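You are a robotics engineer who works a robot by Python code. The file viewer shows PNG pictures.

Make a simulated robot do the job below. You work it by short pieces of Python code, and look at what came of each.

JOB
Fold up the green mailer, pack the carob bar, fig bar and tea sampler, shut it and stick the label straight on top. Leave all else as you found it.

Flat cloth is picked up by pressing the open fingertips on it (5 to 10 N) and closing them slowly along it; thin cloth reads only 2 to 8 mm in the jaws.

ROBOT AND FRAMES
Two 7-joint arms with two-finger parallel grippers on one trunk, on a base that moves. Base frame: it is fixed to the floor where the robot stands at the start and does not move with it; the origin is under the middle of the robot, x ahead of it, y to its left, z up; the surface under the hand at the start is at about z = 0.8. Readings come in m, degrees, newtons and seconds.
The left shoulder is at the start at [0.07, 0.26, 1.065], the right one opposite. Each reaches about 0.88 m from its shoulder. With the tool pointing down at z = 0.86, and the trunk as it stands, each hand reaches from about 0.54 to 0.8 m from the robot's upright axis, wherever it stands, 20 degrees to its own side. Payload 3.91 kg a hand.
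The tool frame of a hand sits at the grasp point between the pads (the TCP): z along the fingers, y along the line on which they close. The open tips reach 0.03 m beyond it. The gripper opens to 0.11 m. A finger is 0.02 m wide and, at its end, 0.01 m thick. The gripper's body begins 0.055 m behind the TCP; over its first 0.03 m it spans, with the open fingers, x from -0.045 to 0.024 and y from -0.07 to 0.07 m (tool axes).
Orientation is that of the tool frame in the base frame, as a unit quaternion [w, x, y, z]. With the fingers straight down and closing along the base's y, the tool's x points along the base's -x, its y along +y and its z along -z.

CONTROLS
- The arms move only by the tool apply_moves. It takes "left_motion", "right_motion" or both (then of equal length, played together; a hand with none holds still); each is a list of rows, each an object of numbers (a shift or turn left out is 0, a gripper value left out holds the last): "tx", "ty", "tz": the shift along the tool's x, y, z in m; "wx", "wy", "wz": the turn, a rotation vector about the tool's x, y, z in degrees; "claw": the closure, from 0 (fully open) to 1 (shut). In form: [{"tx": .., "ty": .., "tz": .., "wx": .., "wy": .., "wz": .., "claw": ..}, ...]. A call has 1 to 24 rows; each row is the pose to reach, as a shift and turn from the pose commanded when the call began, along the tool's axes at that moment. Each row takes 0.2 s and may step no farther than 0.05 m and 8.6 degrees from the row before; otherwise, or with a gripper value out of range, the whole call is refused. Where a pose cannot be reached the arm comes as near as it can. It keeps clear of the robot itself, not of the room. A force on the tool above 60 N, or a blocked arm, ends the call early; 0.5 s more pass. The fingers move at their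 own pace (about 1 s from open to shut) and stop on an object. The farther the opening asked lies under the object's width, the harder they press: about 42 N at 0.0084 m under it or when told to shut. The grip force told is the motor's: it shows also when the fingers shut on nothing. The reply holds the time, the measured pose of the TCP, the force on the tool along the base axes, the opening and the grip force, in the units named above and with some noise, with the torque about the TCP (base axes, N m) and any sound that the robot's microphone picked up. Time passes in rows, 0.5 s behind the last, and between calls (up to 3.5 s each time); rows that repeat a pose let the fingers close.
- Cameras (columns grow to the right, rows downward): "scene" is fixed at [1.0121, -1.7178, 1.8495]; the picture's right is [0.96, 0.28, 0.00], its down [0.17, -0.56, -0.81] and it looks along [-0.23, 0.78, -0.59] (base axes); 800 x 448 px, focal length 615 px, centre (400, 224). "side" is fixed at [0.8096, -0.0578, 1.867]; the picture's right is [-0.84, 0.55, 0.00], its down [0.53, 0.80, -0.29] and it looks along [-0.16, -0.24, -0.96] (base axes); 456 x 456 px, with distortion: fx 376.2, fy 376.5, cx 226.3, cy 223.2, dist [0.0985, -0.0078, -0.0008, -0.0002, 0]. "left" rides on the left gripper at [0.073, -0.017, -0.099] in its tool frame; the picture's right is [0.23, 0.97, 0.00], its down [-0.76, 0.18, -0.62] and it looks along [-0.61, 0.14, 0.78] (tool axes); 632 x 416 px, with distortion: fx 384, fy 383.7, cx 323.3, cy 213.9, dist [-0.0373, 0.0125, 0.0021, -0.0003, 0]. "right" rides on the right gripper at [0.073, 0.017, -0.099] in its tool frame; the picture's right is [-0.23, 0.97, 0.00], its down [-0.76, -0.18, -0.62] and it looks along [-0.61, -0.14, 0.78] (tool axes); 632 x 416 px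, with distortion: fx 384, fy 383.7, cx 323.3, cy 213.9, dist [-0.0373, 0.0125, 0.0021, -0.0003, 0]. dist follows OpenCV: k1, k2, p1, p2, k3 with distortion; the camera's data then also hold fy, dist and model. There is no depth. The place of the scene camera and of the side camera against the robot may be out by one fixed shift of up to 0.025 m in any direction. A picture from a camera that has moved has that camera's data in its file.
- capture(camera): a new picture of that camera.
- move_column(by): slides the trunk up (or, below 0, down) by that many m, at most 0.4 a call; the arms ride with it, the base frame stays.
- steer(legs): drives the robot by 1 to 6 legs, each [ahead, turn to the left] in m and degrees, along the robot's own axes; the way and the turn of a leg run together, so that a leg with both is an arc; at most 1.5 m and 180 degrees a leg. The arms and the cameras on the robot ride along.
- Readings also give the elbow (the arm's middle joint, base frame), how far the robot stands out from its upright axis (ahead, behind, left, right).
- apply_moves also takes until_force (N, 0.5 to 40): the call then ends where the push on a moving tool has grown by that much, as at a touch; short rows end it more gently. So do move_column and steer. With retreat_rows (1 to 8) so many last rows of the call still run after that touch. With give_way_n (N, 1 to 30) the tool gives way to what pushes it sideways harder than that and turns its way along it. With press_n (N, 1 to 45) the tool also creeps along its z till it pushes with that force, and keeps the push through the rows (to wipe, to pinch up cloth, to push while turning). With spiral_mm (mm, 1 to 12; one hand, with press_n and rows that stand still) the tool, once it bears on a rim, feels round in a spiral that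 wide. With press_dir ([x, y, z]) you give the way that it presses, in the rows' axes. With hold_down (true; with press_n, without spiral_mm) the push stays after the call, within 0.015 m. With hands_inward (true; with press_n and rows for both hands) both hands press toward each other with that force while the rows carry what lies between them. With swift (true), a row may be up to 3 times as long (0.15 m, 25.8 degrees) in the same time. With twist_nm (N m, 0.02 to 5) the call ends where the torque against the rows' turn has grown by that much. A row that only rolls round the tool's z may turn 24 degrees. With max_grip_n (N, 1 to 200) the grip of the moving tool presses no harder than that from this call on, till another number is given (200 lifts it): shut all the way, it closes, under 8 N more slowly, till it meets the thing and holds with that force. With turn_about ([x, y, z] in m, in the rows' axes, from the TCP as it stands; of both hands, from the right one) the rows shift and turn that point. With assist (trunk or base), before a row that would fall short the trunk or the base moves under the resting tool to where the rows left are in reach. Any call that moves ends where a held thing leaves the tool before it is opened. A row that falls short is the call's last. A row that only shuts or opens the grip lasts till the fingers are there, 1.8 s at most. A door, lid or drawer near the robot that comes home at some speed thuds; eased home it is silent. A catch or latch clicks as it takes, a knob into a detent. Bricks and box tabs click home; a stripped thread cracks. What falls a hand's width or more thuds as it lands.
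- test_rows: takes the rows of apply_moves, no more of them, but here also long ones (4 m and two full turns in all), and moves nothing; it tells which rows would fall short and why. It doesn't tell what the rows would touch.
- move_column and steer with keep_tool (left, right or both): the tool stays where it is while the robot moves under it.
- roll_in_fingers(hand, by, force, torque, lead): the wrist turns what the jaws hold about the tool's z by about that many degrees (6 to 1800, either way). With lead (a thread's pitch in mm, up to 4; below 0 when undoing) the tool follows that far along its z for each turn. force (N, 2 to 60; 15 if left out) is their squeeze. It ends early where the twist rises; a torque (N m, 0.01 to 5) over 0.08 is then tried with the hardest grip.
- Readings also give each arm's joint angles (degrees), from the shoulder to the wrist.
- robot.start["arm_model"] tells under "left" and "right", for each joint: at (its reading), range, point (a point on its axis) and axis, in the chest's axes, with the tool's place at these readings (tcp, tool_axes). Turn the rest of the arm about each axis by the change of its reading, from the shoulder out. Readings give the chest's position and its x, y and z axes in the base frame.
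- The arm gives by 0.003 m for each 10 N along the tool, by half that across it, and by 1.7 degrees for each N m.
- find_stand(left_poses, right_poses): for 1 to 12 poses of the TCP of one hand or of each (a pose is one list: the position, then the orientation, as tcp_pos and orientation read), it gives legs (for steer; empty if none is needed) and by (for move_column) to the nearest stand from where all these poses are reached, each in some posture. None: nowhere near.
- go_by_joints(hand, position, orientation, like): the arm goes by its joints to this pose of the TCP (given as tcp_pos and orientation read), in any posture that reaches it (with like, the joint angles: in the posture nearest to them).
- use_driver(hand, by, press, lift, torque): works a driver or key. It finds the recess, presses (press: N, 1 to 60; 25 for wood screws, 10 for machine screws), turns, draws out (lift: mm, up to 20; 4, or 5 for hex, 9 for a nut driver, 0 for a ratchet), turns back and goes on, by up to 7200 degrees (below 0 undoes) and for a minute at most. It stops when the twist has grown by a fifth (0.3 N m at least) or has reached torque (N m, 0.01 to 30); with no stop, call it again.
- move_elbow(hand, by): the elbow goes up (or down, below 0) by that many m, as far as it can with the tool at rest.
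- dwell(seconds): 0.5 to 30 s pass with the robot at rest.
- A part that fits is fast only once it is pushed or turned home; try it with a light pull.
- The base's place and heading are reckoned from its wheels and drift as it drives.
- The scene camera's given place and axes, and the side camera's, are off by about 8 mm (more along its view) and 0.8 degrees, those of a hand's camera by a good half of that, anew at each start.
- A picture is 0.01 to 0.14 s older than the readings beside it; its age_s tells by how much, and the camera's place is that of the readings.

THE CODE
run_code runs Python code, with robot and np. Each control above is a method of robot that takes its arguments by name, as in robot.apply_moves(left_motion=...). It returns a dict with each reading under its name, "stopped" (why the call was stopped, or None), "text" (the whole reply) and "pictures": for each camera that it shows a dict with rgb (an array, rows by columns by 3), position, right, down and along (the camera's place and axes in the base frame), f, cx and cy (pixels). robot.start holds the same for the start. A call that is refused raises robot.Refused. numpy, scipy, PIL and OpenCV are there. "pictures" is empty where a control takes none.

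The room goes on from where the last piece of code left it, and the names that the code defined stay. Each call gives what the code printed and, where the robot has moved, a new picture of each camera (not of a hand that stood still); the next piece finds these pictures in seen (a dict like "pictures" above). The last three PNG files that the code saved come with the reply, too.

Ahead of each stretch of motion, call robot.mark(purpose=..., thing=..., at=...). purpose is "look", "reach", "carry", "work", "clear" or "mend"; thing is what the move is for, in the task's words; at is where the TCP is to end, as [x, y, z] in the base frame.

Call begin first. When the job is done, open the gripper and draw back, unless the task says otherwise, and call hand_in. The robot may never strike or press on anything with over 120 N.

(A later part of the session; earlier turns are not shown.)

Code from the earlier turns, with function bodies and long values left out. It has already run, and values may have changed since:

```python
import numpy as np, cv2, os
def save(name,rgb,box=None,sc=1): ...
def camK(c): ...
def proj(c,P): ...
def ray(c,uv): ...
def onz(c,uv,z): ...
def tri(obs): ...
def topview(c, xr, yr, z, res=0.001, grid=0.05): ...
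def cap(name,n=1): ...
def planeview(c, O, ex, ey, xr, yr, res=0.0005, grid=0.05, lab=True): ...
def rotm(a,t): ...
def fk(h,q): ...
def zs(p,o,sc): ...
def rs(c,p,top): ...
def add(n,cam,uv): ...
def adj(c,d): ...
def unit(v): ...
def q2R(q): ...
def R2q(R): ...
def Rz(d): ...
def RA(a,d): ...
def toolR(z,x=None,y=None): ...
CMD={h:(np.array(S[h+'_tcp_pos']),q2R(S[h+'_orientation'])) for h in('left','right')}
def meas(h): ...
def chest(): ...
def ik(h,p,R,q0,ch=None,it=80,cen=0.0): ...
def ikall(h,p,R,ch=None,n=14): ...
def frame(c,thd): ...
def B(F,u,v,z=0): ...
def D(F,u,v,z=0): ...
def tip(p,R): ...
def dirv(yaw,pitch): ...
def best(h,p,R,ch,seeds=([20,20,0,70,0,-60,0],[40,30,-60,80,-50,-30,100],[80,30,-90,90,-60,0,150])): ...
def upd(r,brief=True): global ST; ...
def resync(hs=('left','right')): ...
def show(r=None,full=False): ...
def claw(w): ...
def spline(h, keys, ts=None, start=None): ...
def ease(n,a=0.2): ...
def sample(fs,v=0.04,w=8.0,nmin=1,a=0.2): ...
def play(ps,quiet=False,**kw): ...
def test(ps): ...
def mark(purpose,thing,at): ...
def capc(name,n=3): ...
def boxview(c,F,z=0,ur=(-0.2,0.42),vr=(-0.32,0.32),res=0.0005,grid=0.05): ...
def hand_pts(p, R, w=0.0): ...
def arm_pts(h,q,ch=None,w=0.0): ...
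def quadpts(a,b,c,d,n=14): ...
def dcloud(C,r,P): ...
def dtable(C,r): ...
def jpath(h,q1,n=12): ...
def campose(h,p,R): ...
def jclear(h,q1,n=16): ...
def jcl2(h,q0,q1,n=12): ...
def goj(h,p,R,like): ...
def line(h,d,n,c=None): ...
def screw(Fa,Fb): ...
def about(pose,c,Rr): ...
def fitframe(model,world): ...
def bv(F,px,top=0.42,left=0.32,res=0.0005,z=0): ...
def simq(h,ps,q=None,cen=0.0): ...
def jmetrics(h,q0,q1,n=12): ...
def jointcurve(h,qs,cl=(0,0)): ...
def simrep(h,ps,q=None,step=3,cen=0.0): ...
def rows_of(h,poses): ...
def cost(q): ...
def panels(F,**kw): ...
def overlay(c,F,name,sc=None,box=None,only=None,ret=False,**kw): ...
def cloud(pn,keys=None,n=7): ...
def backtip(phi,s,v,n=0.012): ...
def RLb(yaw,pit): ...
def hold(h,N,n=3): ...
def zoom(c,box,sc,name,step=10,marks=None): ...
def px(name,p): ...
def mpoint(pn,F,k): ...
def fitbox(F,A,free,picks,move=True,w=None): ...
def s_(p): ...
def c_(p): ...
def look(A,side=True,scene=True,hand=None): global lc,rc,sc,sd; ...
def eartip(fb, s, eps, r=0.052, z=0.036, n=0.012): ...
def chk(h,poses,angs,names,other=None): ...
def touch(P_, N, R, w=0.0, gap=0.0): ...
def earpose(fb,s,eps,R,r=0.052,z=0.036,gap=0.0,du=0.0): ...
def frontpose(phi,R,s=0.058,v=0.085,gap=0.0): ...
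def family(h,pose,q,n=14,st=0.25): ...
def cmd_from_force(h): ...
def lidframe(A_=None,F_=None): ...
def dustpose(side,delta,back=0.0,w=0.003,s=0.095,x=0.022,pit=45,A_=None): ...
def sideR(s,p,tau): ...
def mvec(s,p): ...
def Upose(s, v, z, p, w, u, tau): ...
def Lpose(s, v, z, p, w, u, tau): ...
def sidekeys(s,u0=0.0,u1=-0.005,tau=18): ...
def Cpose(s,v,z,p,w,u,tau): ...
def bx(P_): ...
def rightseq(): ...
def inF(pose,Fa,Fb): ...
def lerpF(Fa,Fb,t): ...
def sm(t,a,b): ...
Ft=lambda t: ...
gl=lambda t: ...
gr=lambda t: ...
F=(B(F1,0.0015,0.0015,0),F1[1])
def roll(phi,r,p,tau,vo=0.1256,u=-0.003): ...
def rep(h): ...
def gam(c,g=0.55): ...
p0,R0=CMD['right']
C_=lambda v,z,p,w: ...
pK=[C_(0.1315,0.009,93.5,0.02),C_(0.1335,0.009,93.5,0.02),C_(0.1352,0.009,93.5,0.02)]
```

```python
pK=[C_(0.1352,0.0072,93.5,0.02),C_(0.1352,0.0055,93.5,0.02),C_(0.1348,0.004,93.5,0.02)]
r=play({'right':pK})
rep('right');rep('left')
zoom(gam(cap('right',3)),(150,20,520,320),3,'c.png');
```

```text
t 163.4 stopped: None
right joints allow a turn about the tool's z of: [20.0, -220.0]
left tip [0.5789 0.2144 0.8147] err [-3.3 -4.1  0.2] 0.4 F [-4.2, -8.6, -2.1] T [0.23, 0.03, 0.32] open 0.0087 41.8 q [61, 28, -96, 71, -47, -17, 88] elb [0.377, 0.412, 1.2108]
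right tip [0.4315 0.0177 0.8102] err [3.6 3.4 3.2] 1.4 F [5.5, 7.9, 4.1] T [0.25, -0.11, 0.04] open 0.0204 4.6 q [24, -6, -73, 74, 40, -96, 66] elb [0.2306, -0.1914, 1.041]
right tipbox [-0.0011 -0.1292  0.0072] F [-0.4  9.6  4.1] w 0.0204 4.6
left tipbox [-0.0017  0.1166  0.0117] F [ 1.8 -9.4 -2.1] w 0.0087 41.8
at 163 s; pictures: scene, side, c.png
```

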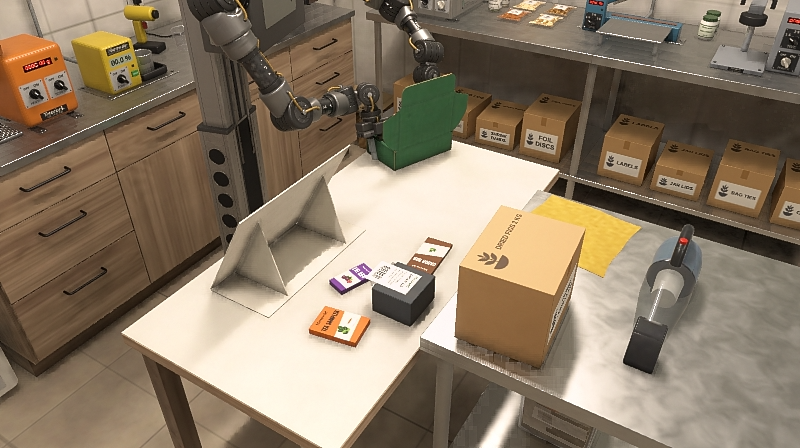

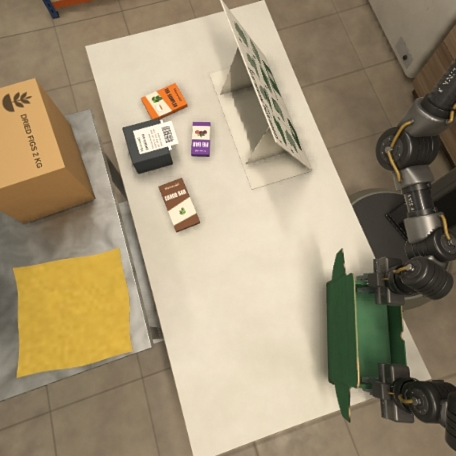

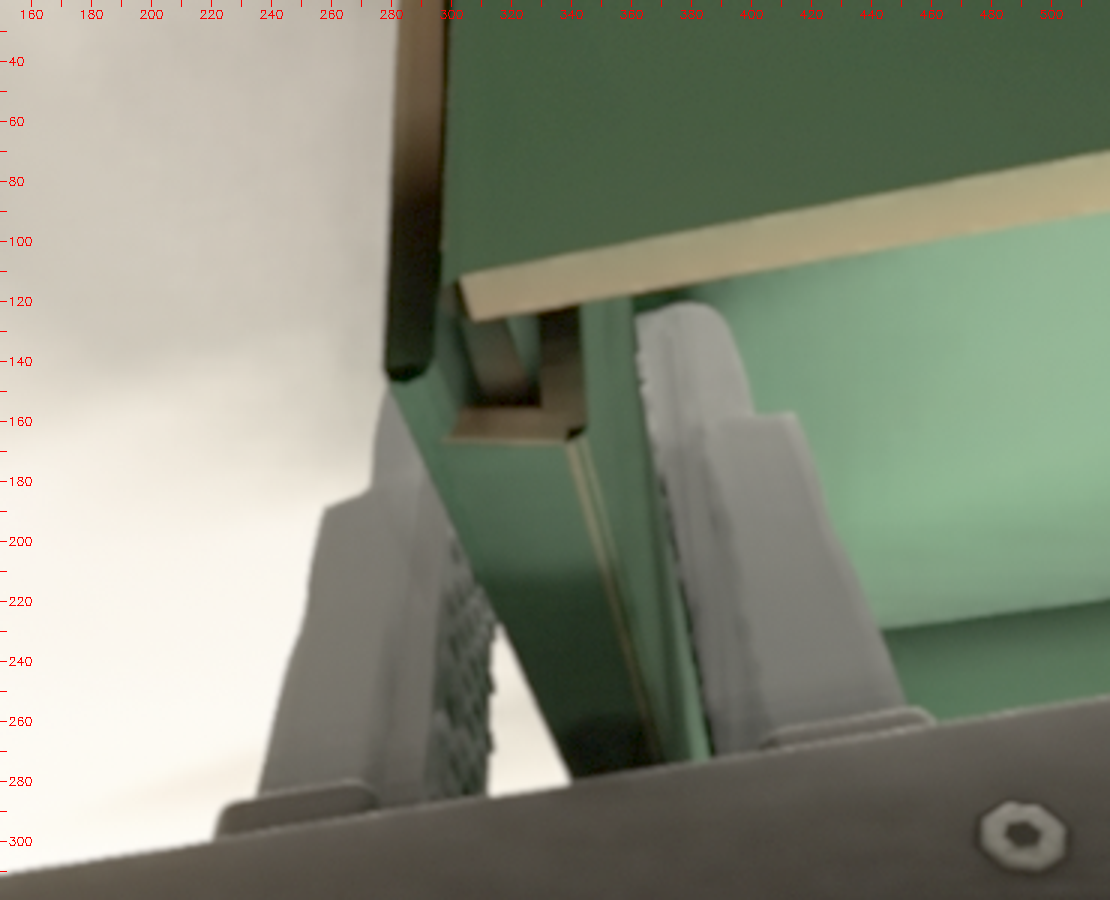

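```python
pK=[C_(0.128,0.0085,93,0.02),C_(0.1215,0.012,92,0.021),C_(0.119,0.028,91,0.025),C_(0.1185,0.048,90,0.025)]
mark('work','green mailer: press the right wall tabs home',Cpose(-1,0.119,0.078,90,0,0,8)[0])
r=play({'right':pK})
rep('right');rep('left')
zoom(gam(cap('right',3)),(220,0,440,200),5,'c.png');zoom(gam(cap('left',3)),(270,20,480,200),4,'b.png');
```

```text
t 164.6 stopped: None
right joints allow a turn about the tool's z of: [130.0, -110.0]
left tip [0.5814 0.217  0.8153] err [-0.8 -1.6  0.8] 0.3 F [-0.4, 0.4, -1.3] T [0.02, 0.0, 0.0] open 0.0087 41.9 q [62, 28, -96, 70, -47, -17, 88] elb [0.3749, 0.4129, 1.2121]
right tip [0.4385 0.0252 0.8509] err [ 1.1 -1.9 -0.1] 0.6 F [1.5, -0.1, -0.6] T [-0.05, 0.06, 0.02] open 0.0248 0.0 q [27, -5, -75, 81, 42, -102, 68] elb [0.2478, -0.2001, 1.0534]
right tipbox [ 0.0001 -0.1191  0.0479] F [ 1.3  0.8 -0.6] w 0.0248 0.0
left tipbox [-0.0012  0.1201  0.0123] F [-0.6  0.1 -1.3] w 0.0087 41.9
at 165 s; pictures: scene, right, left, side, c.png, b.png
```

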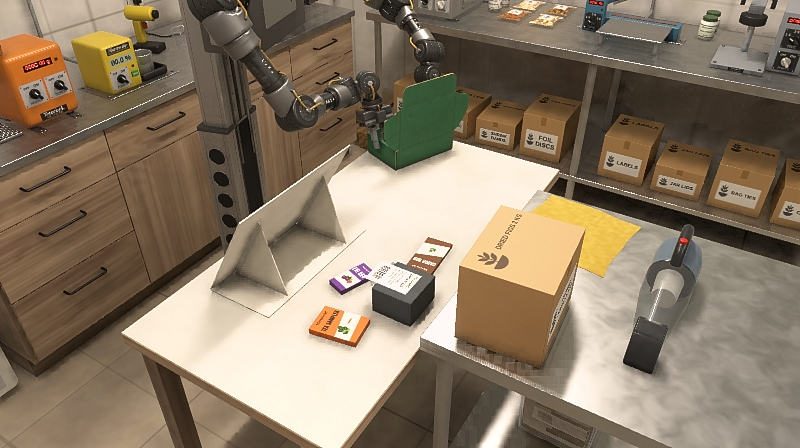

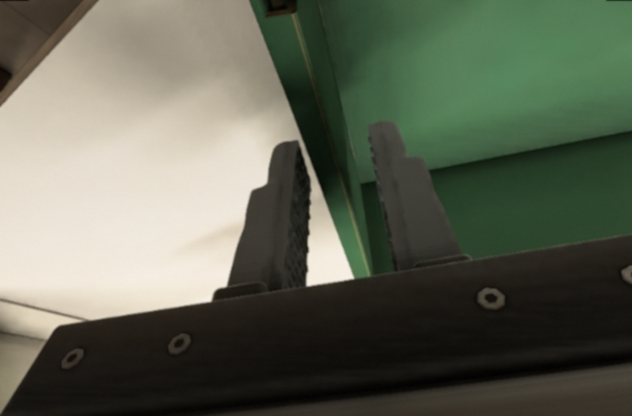

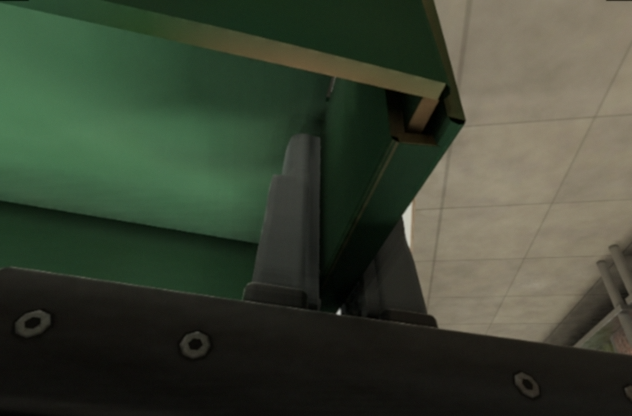

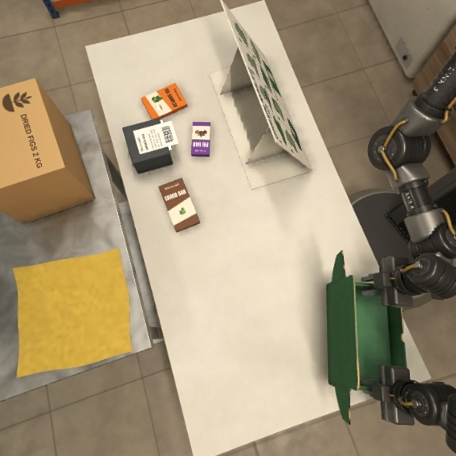

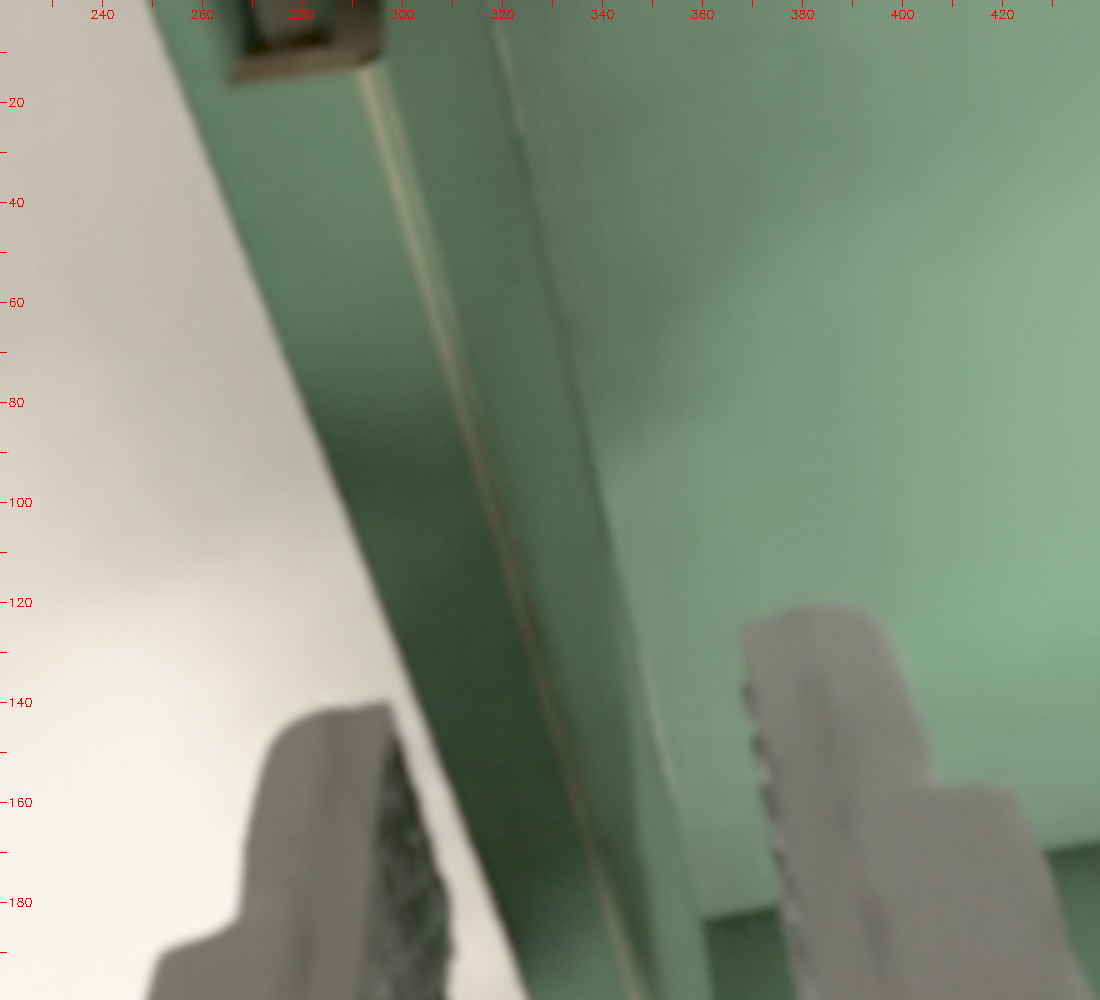

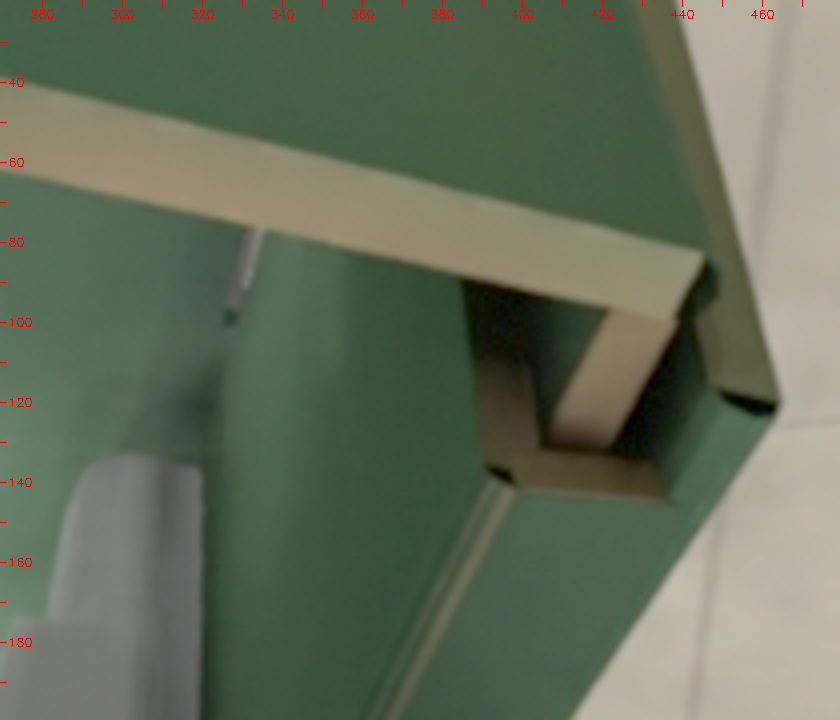

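```python
pK=[C_(0.1185,0.068,90,0.025),C_(0.118,0.087,90,0.022),C_(0.116,0.091,90,0.0),C_(0.114,0.089,90,0.0),C_(0.1132,0.0845,90,0.0)]
r=play({'right':pK})
rep('right')
p,R=CMD['right']
r=play({'right':[(p,R,1.0)]*5},press_n=22,press_dir=[float(a) for a in R.T@[0,0,-1]])
rep('right');rep('left')
zoom(gam(cap('right',3)),(220,0,440,200),5,'c.png');
```

```text
t 166.1 stopped: None
right joints allow a turn about the tool's z of: [120.0, -70.0]
left tip [0.5812 0.2172 0.8153] err [-1.  -1.4  0.8] 0.3 F [0.1, 0.7, -0.2] T [0.03, 0.08, -0.03] open 0.0087 42.0 q [62, 28, -96, 70, -47, -17, 88] elb [0.3721, 0.4128, 1.2099]
right tip [0.4418 0.0292 0.8874] err [ 1.2 -2.2 -0.1] 0.7 F [0.0, 0.5, -0.6] T [-0.01, 0.03, 0.03] open 0.0 28.6 q [31, -4, -77, 86, 41, -109, 70] elb [0.2692, -0.2027, 1.0633]
right tipbox [ 0.0003 -0.1138  0.0844] F [-0.3  0.4 -0.6] w 0.0 28.6
t 167.3 stopped: None
right joints allow a turn about the tool's z of: [130.0, -80.0] | heard: click, click
left tip [0.5799 0.2188 0.8144] err [-2.4  0.1 -0.1] 0.1 F [0.3, 3.0, -2.7] T [-0.49, -0.68, -0.09] open 0.0087 42.2 q [62, 28, -97, 70, -46, -17, 88] elb [0.3721, 0.4128, 1.2099]
right tip [0.4415 0.0314 0.8777] err [0. 0. 0.] 0.0 F [2.4, -4.3, 22.7] T [-0.27, -0.02, -0.04] open 0.0 28.7 q [30, -5, -76, 84, 41, -106, 69] elb [0.263, -0.1974, 1.0587]
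right tipbox [-0.0013 -0.1123  0.0747] F [ 4.5 -2.  22.7] w 0.0 28.7
left tipbox [-0.0035  0.1207  0.0114] F [-1.6  2.6 -2.7] w 0.0087 42.2
at 167 s; pictures: scene, right, side, c.png
```

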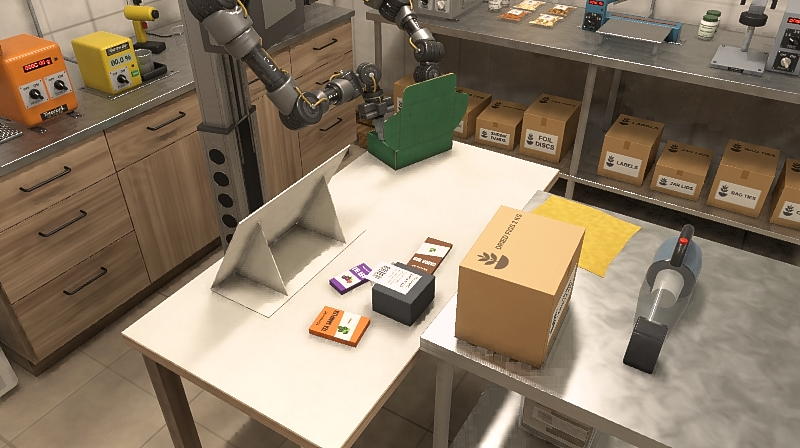

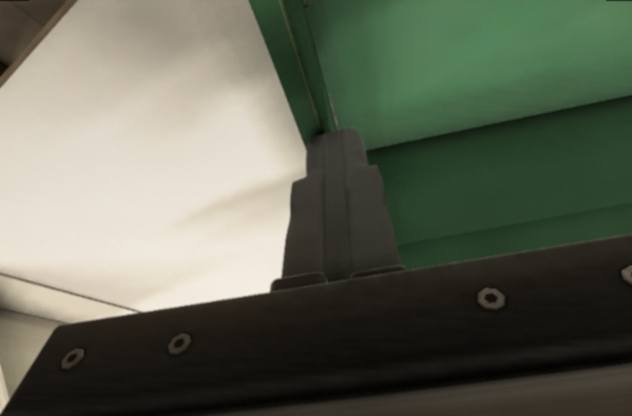

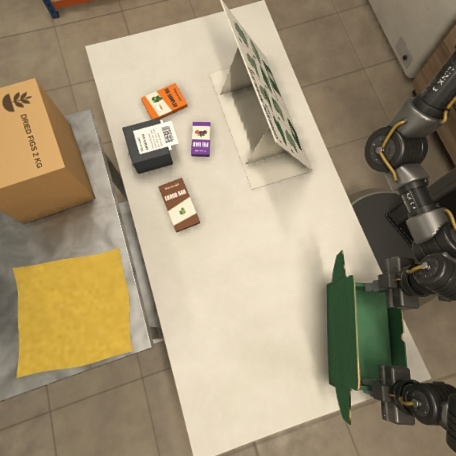

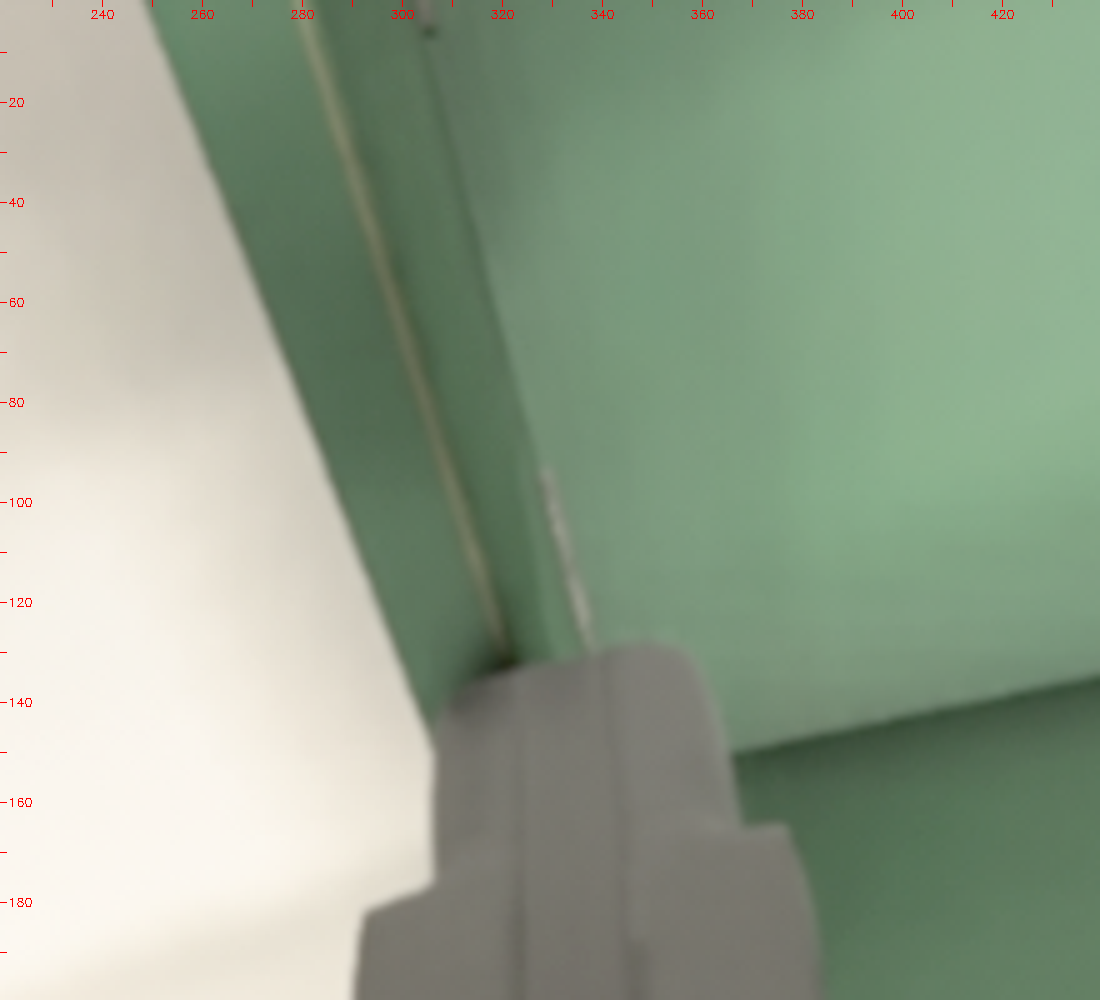

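```python
cmd_from_force('left')
L_=lambda v,z,w: Cpose(1,v,z,90,w,-0.002,15)
pK=[L_(0.1203,0.0115,0.024),L_(0.1203,0.014,0.025),L_(0.1203,0.040,0.025),L_(0.120,0.068,0.025),L_(0.1195,0.087,0.022),L_(0.117,0.091,0.0),L_(0.115,0.088,0.0),L_(0.1142,0.082,0.0)]
mark('work','green mailer: press the left wall tabs home',pK[-1][0])
r=play({'left':pK})
rep('left');rep('right')
lc0=cap('left',3)
p,R=CMD['left']
r=play({'left':[(p,R,1.0)]*5},press_n=25,press_dir=[float(a) for a in R.T@[0,0,-1]])
rep('left');rep('right')
zoom(gam(lc0),(220,0,440,200),5,'b.png');zoom(gam(cap('left',3)),(220,0,440,200),5,'c.png');
```

```text
t 169.9 stopped: None
left joints allow a turn about the tool's z of: [290.0, -90.0]
left tip [0.5783 0.2121 0.8859] err [ 1.2 -0.4  0.9] 0.4 F [0.1, -0.9, -1.0] T [-0.01, -0.01, 0.02] open 0.0001 32.9 q [67, 32, -92, 81, -56, -19, 95] elb [0.3795, 0.4344, 1.2464]
right tip [0.4415 0.0317 0.8778] err [0.  0.2 0.1] 0.3 F [1.8, -3.3, 21.5] T [-0.21, -0.01, 0.01] open 0.0 29.3 q [30, -5, -76, 84, 41, -106, 69] elb [0.2643, -0.1984, 1.0591]
left tipbox [-0.0008  0.1144  0.0829] F [ 0.6 -0.7 -1. ] w 0.0001 32.9
right tipbox [-0.0015 -0.112   0.0748] F [ 3.4 -1.6 21.5] w 0.0 29.3
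t 171.1 stopped: None
left joints allow a turn about the tool's z of: [290.0, -110.0] | heard: click, click
left tip [0.5777 0.2128 0.8762] err [0. 0. 0.] 0.0 F [-5.4, 2.8, 24.5] T [0.19, 0.12, 0.05] open 0.0001 32.5 q [66, 31, -92, 80, -55, -19, 94] elb [0.3787, 0.4323, 1.2381]
right tip [0.4418 0.0319 0.8772] err [ 0.1  0.5 -0.6] 0.4 F [5.7, -2.1, 18.2] T [-0.16, -0.14, 0.05] open 0.0 29.3 q [30, -5, -76, 84, 41, -106, 69] elb [0.262, -0.1965, 1.0619]
left tipbox [-0.0016  0.1145  0.0732] F [-6.  -1.  24.5] w 0.0001 32.5
right tipbox [-0.0014 -0.1117  0.0742] F [ 5.8  1.8 18.2] w 0.0 29.3
at 171 s; pictures: scene, left, side, b.png, c.png
```

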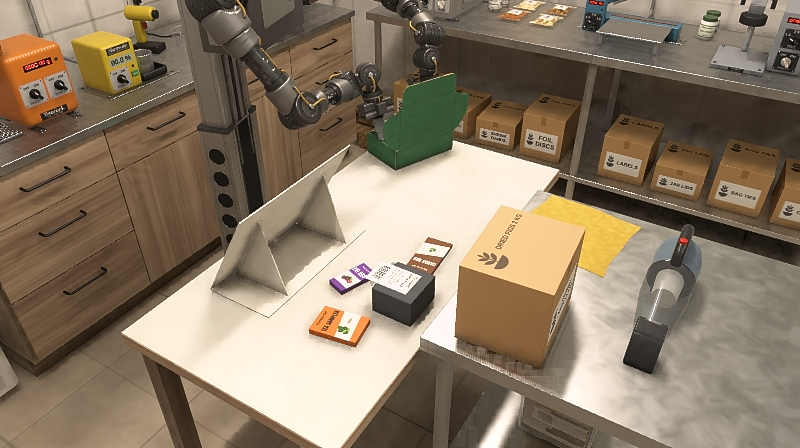

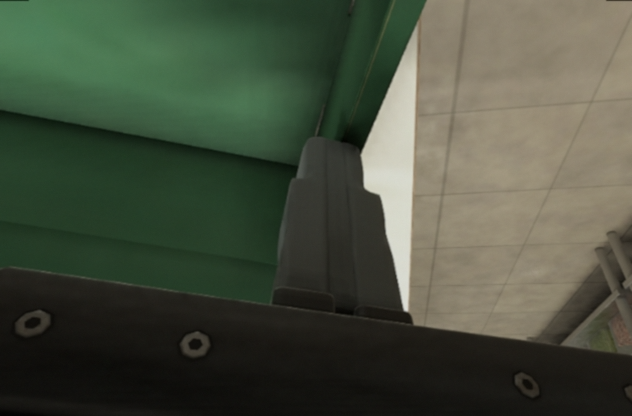

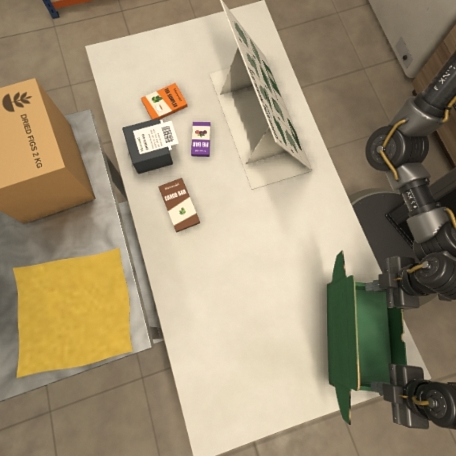

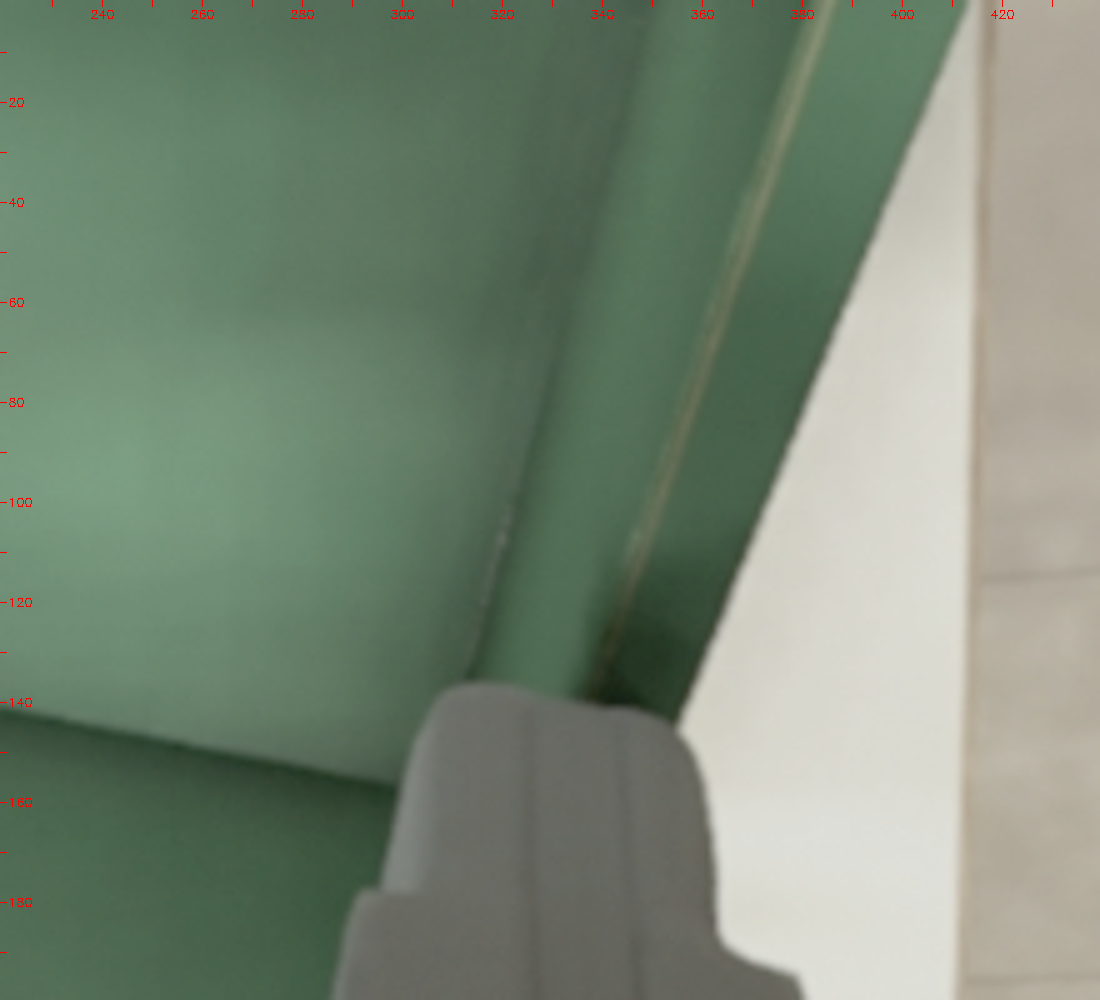

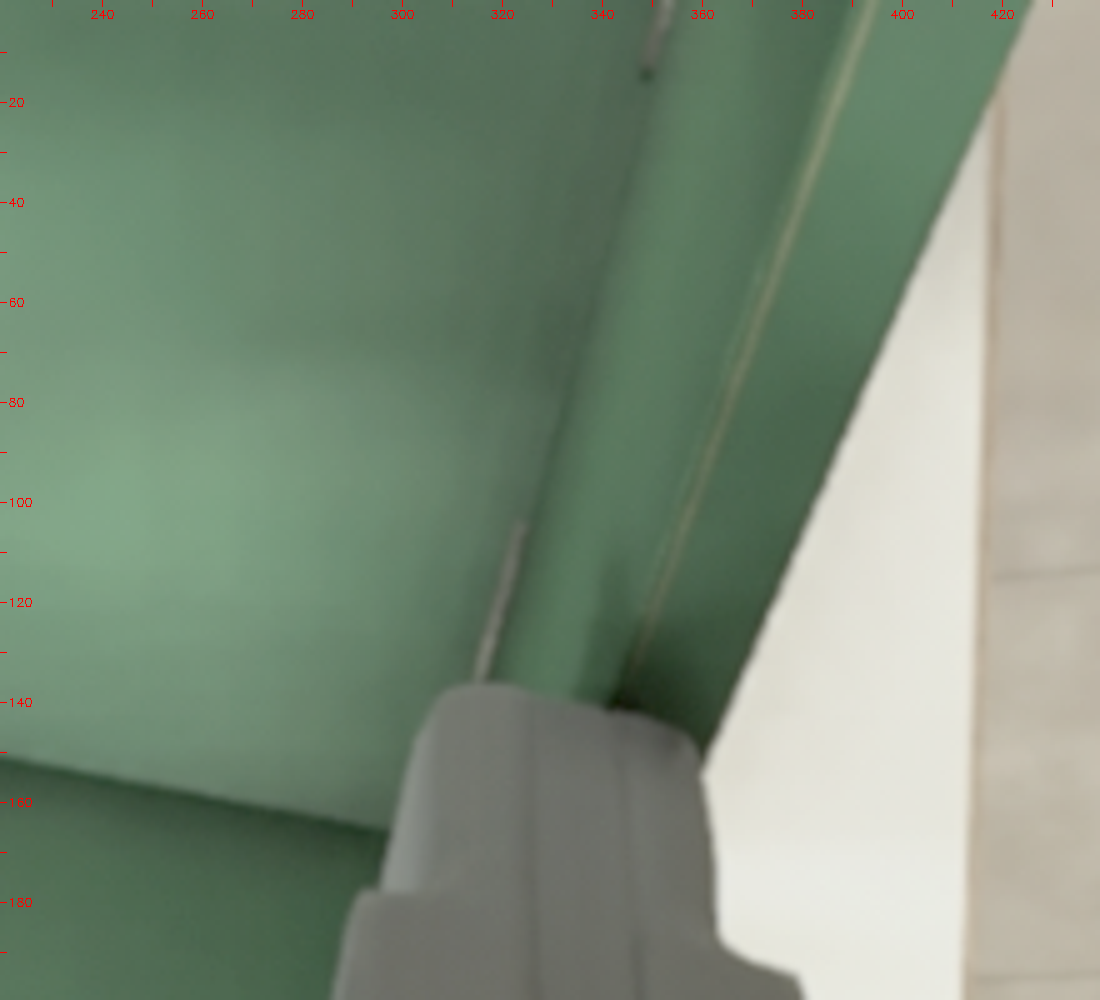

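```python
for h in('left','right'): cmd_from_force(h)
ps={h:[(meas(h)[0]+np.array([0,0,dz]),meas(h)[1],1.0) for dz in(0.0,0.006,0.012)] for h in('left','right')}
mark('clear','green mailer: side walls',ps['right'][-1][0])
r=play(ps)
resync();rep('left');rep('right')
zoom(gam(cap('left',4)),(220,0,440,200),5,'b.png');zoom(gam(cap('right',4)),(220,0,440,200),5,'c.png');
```

```text
t 172.9 stopped: None
left joints allow a turn about the tool's z of: [290.0, -90.0] | right joints allow a turn about the tool's z of: [120.0, -70.0]
left tip [0.5769 0.2135 0.8843] err [-0.6  0.9 -3.8] 0.5 F [0.4, 0.6, -0.6] T [0.02, 0.03, -0.01] open 0.0001 32.5 q [66, 32, -92, 82, -57, -19, 95] elb [0.3786, 0.437, 1.2436]
right tip [0.4417 0.0303 0.8861] err [ 0.3 -1.6 -3. ] 0.7 F [0.4, -0.4, -0.1] T [-0.02, 0.04, 0.01] open 0.0 28.8 q [31, -4, -77, 86, 41, -108, 70] elb [0.2702, -0.2043, 1.0643]
left tipbox [-0.0028  0.1147  0.0813] F [-0.   0.7 -0.6] w 0.0001 32.5
right tipbox [-0.0005 -0.113   0.0831] F [ 0.6 -0.1 -0.1] w 0.0 28.8
at 173 s; pictures: scene, right, left, side, b.png, c.png
```

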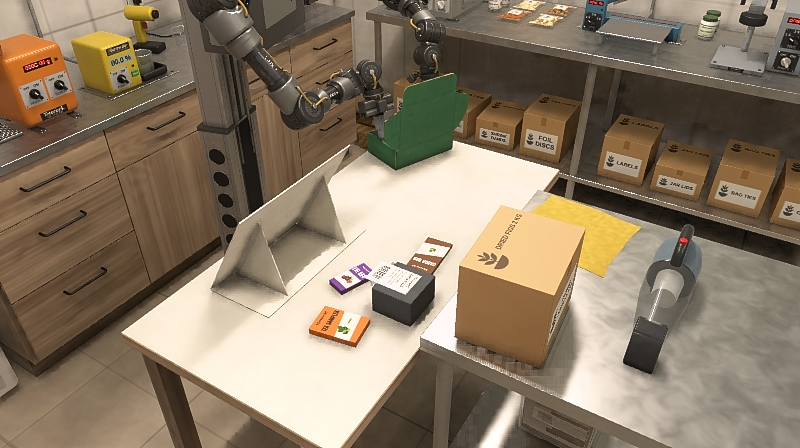

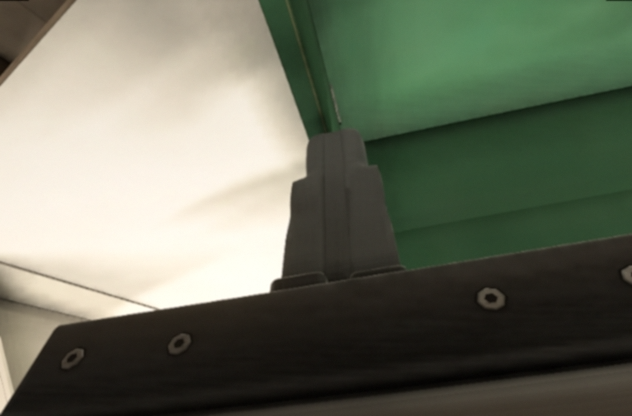

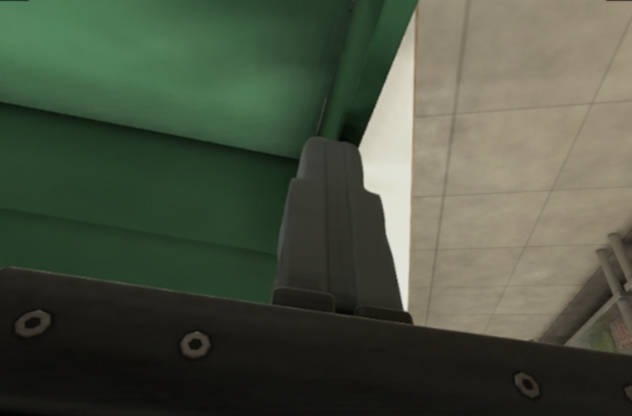

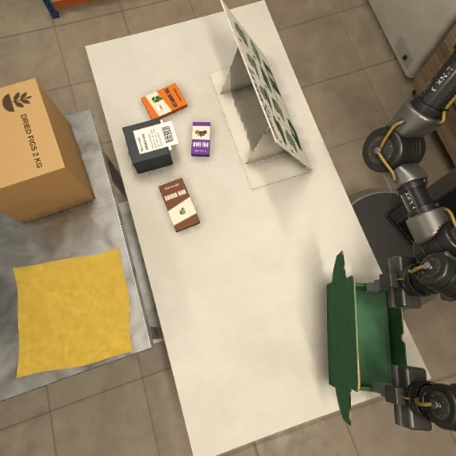

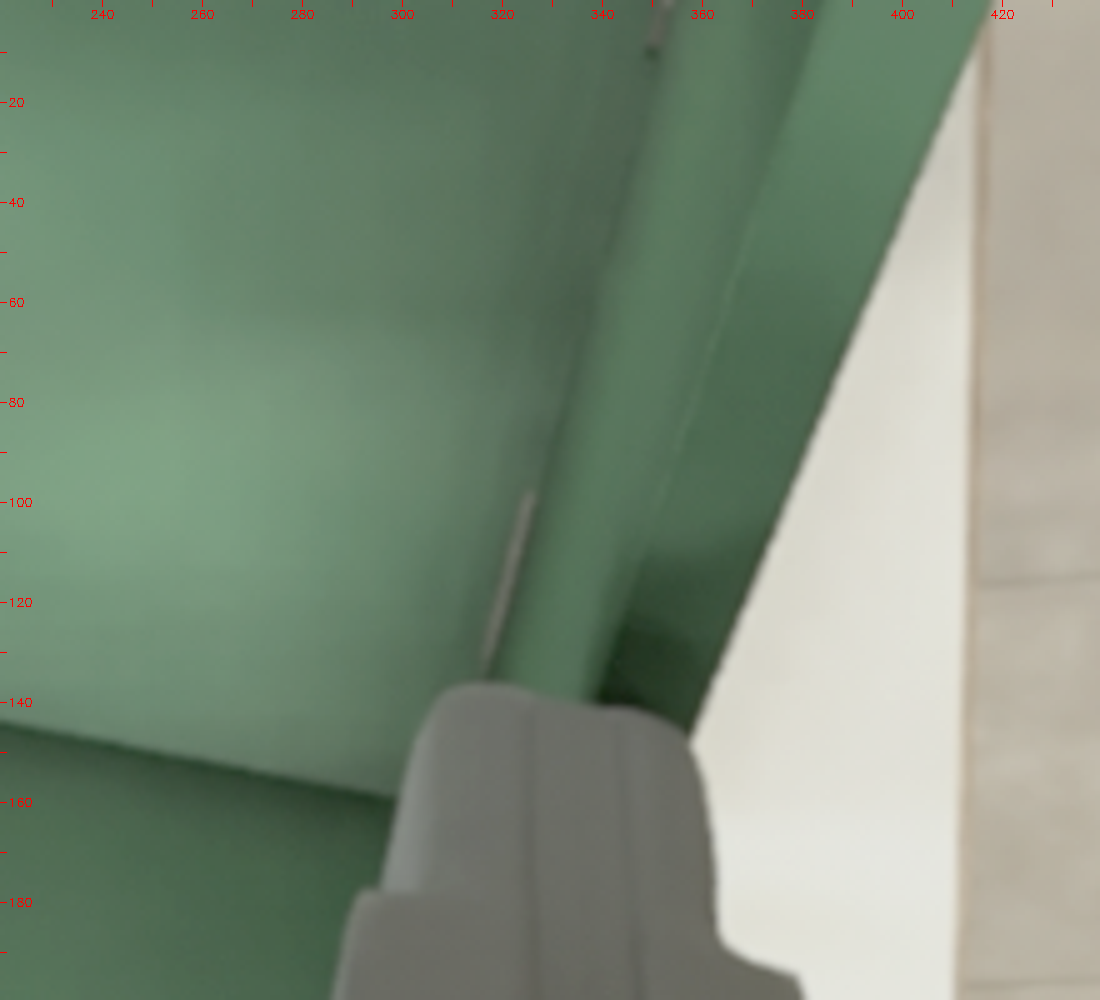

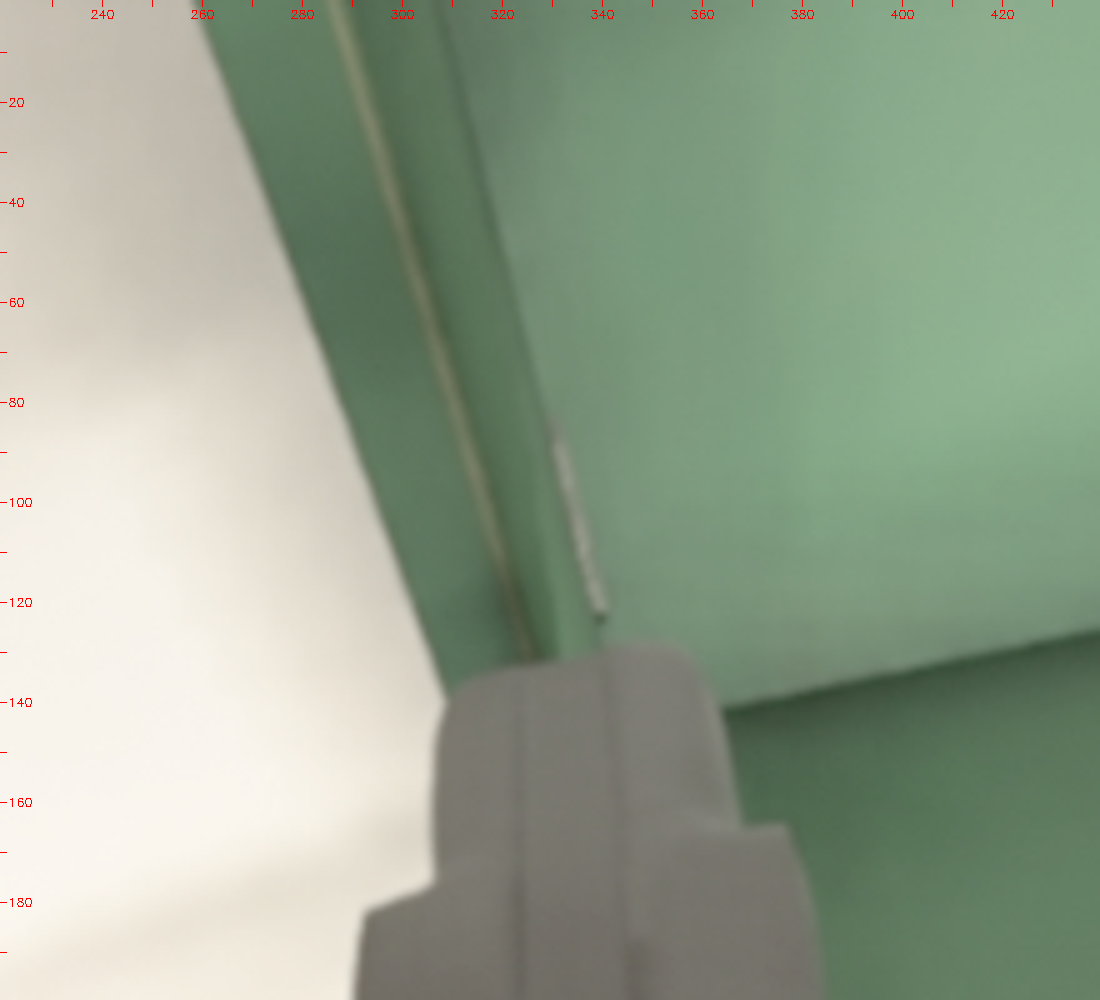

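```python
p,R=CMD['right']
p1=p+D(F,0,-0.0005,-0.005)
mark('work','green mailer: press the right wall tabs home',p1)
r=play({'right':[(p1,R,1.0)]*6},press_n=33,press_dir=[float(a) for a in R.T@[0,0,-1]])
rep('right')
zoom(gam(cap('right',4)),(220,0,440,200),5,'b.png')
p,R=meas('right');cmd_from_force('right')
r=play({'right':[(p+np.array([0,0,dz]),R,1.0) for dz in(0.002,0.009,0.015)]})
resync(('right',));rep('right')
zoom(gam(cap('right',4)),(220,0,440,200),5,'c.png');
```

```text
t 174.3 stopped: None
right joints allow a turn about the tool's z of: [130.0, -80.0]
left tip [0.5756 0.2123 0.8848] err [-1.3 -1.3  0.5] 0.3 F [0.5, -0.1, 0.7] T [-0.01, 0.0, 0.0] open 0.0001 32.8 q [66, 32, -92, 82, -57, -19, 95] elb [0.3801, 0.4359, 1.2424]
right tip [0.4428 0.0317 0.8772] err [0. 0. 0.] 0.0 F [2.5, -5.1, 34.3] T [-0.36, 0.02, 0.0] open 0.0 28.9 q [30, -5, -76, 83, 41, -106, 69] elb [0.2631, -0.1953, 1.063]
right tipbox [-0.0004 -0.1113  0.0742] F [ 5.1 -2.6 34.3] w 0.0 28.9
t 175.4 stopped: None
right joints allow a turn about the tool's z of: [120.0, -70.0]
left tip [0.5773 0.2138 0.8851] err [0.5 0.3 0.8] 0.2 F [0.0, 0.3, 0.8] T [-0.03, 0.02, -0.01] open 0.0001 32.5 q [66, 32, -92, 82, -57, -19, 95] elb [0.3778, 0.4365, 1.2444]
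right tip [0.4403 0.0292 0.8908] err [-2.3 -2.5 -1.4] 0.4 F [0.9, -0.9, -0.1] T [0.0, 0.0, 0.0] open 0.0 28.8 q [31, -4, -77, 87, 41, -109, 70] elb [0.2703, -0.2032, 1.0629]
right tipbox [-0.0009 -0.1148  0.0878] F [ 1.3 -0.2 -0.1] w 0.0 28.8
at 175 s; pictures: scene, right, side, b.png, c.png
```

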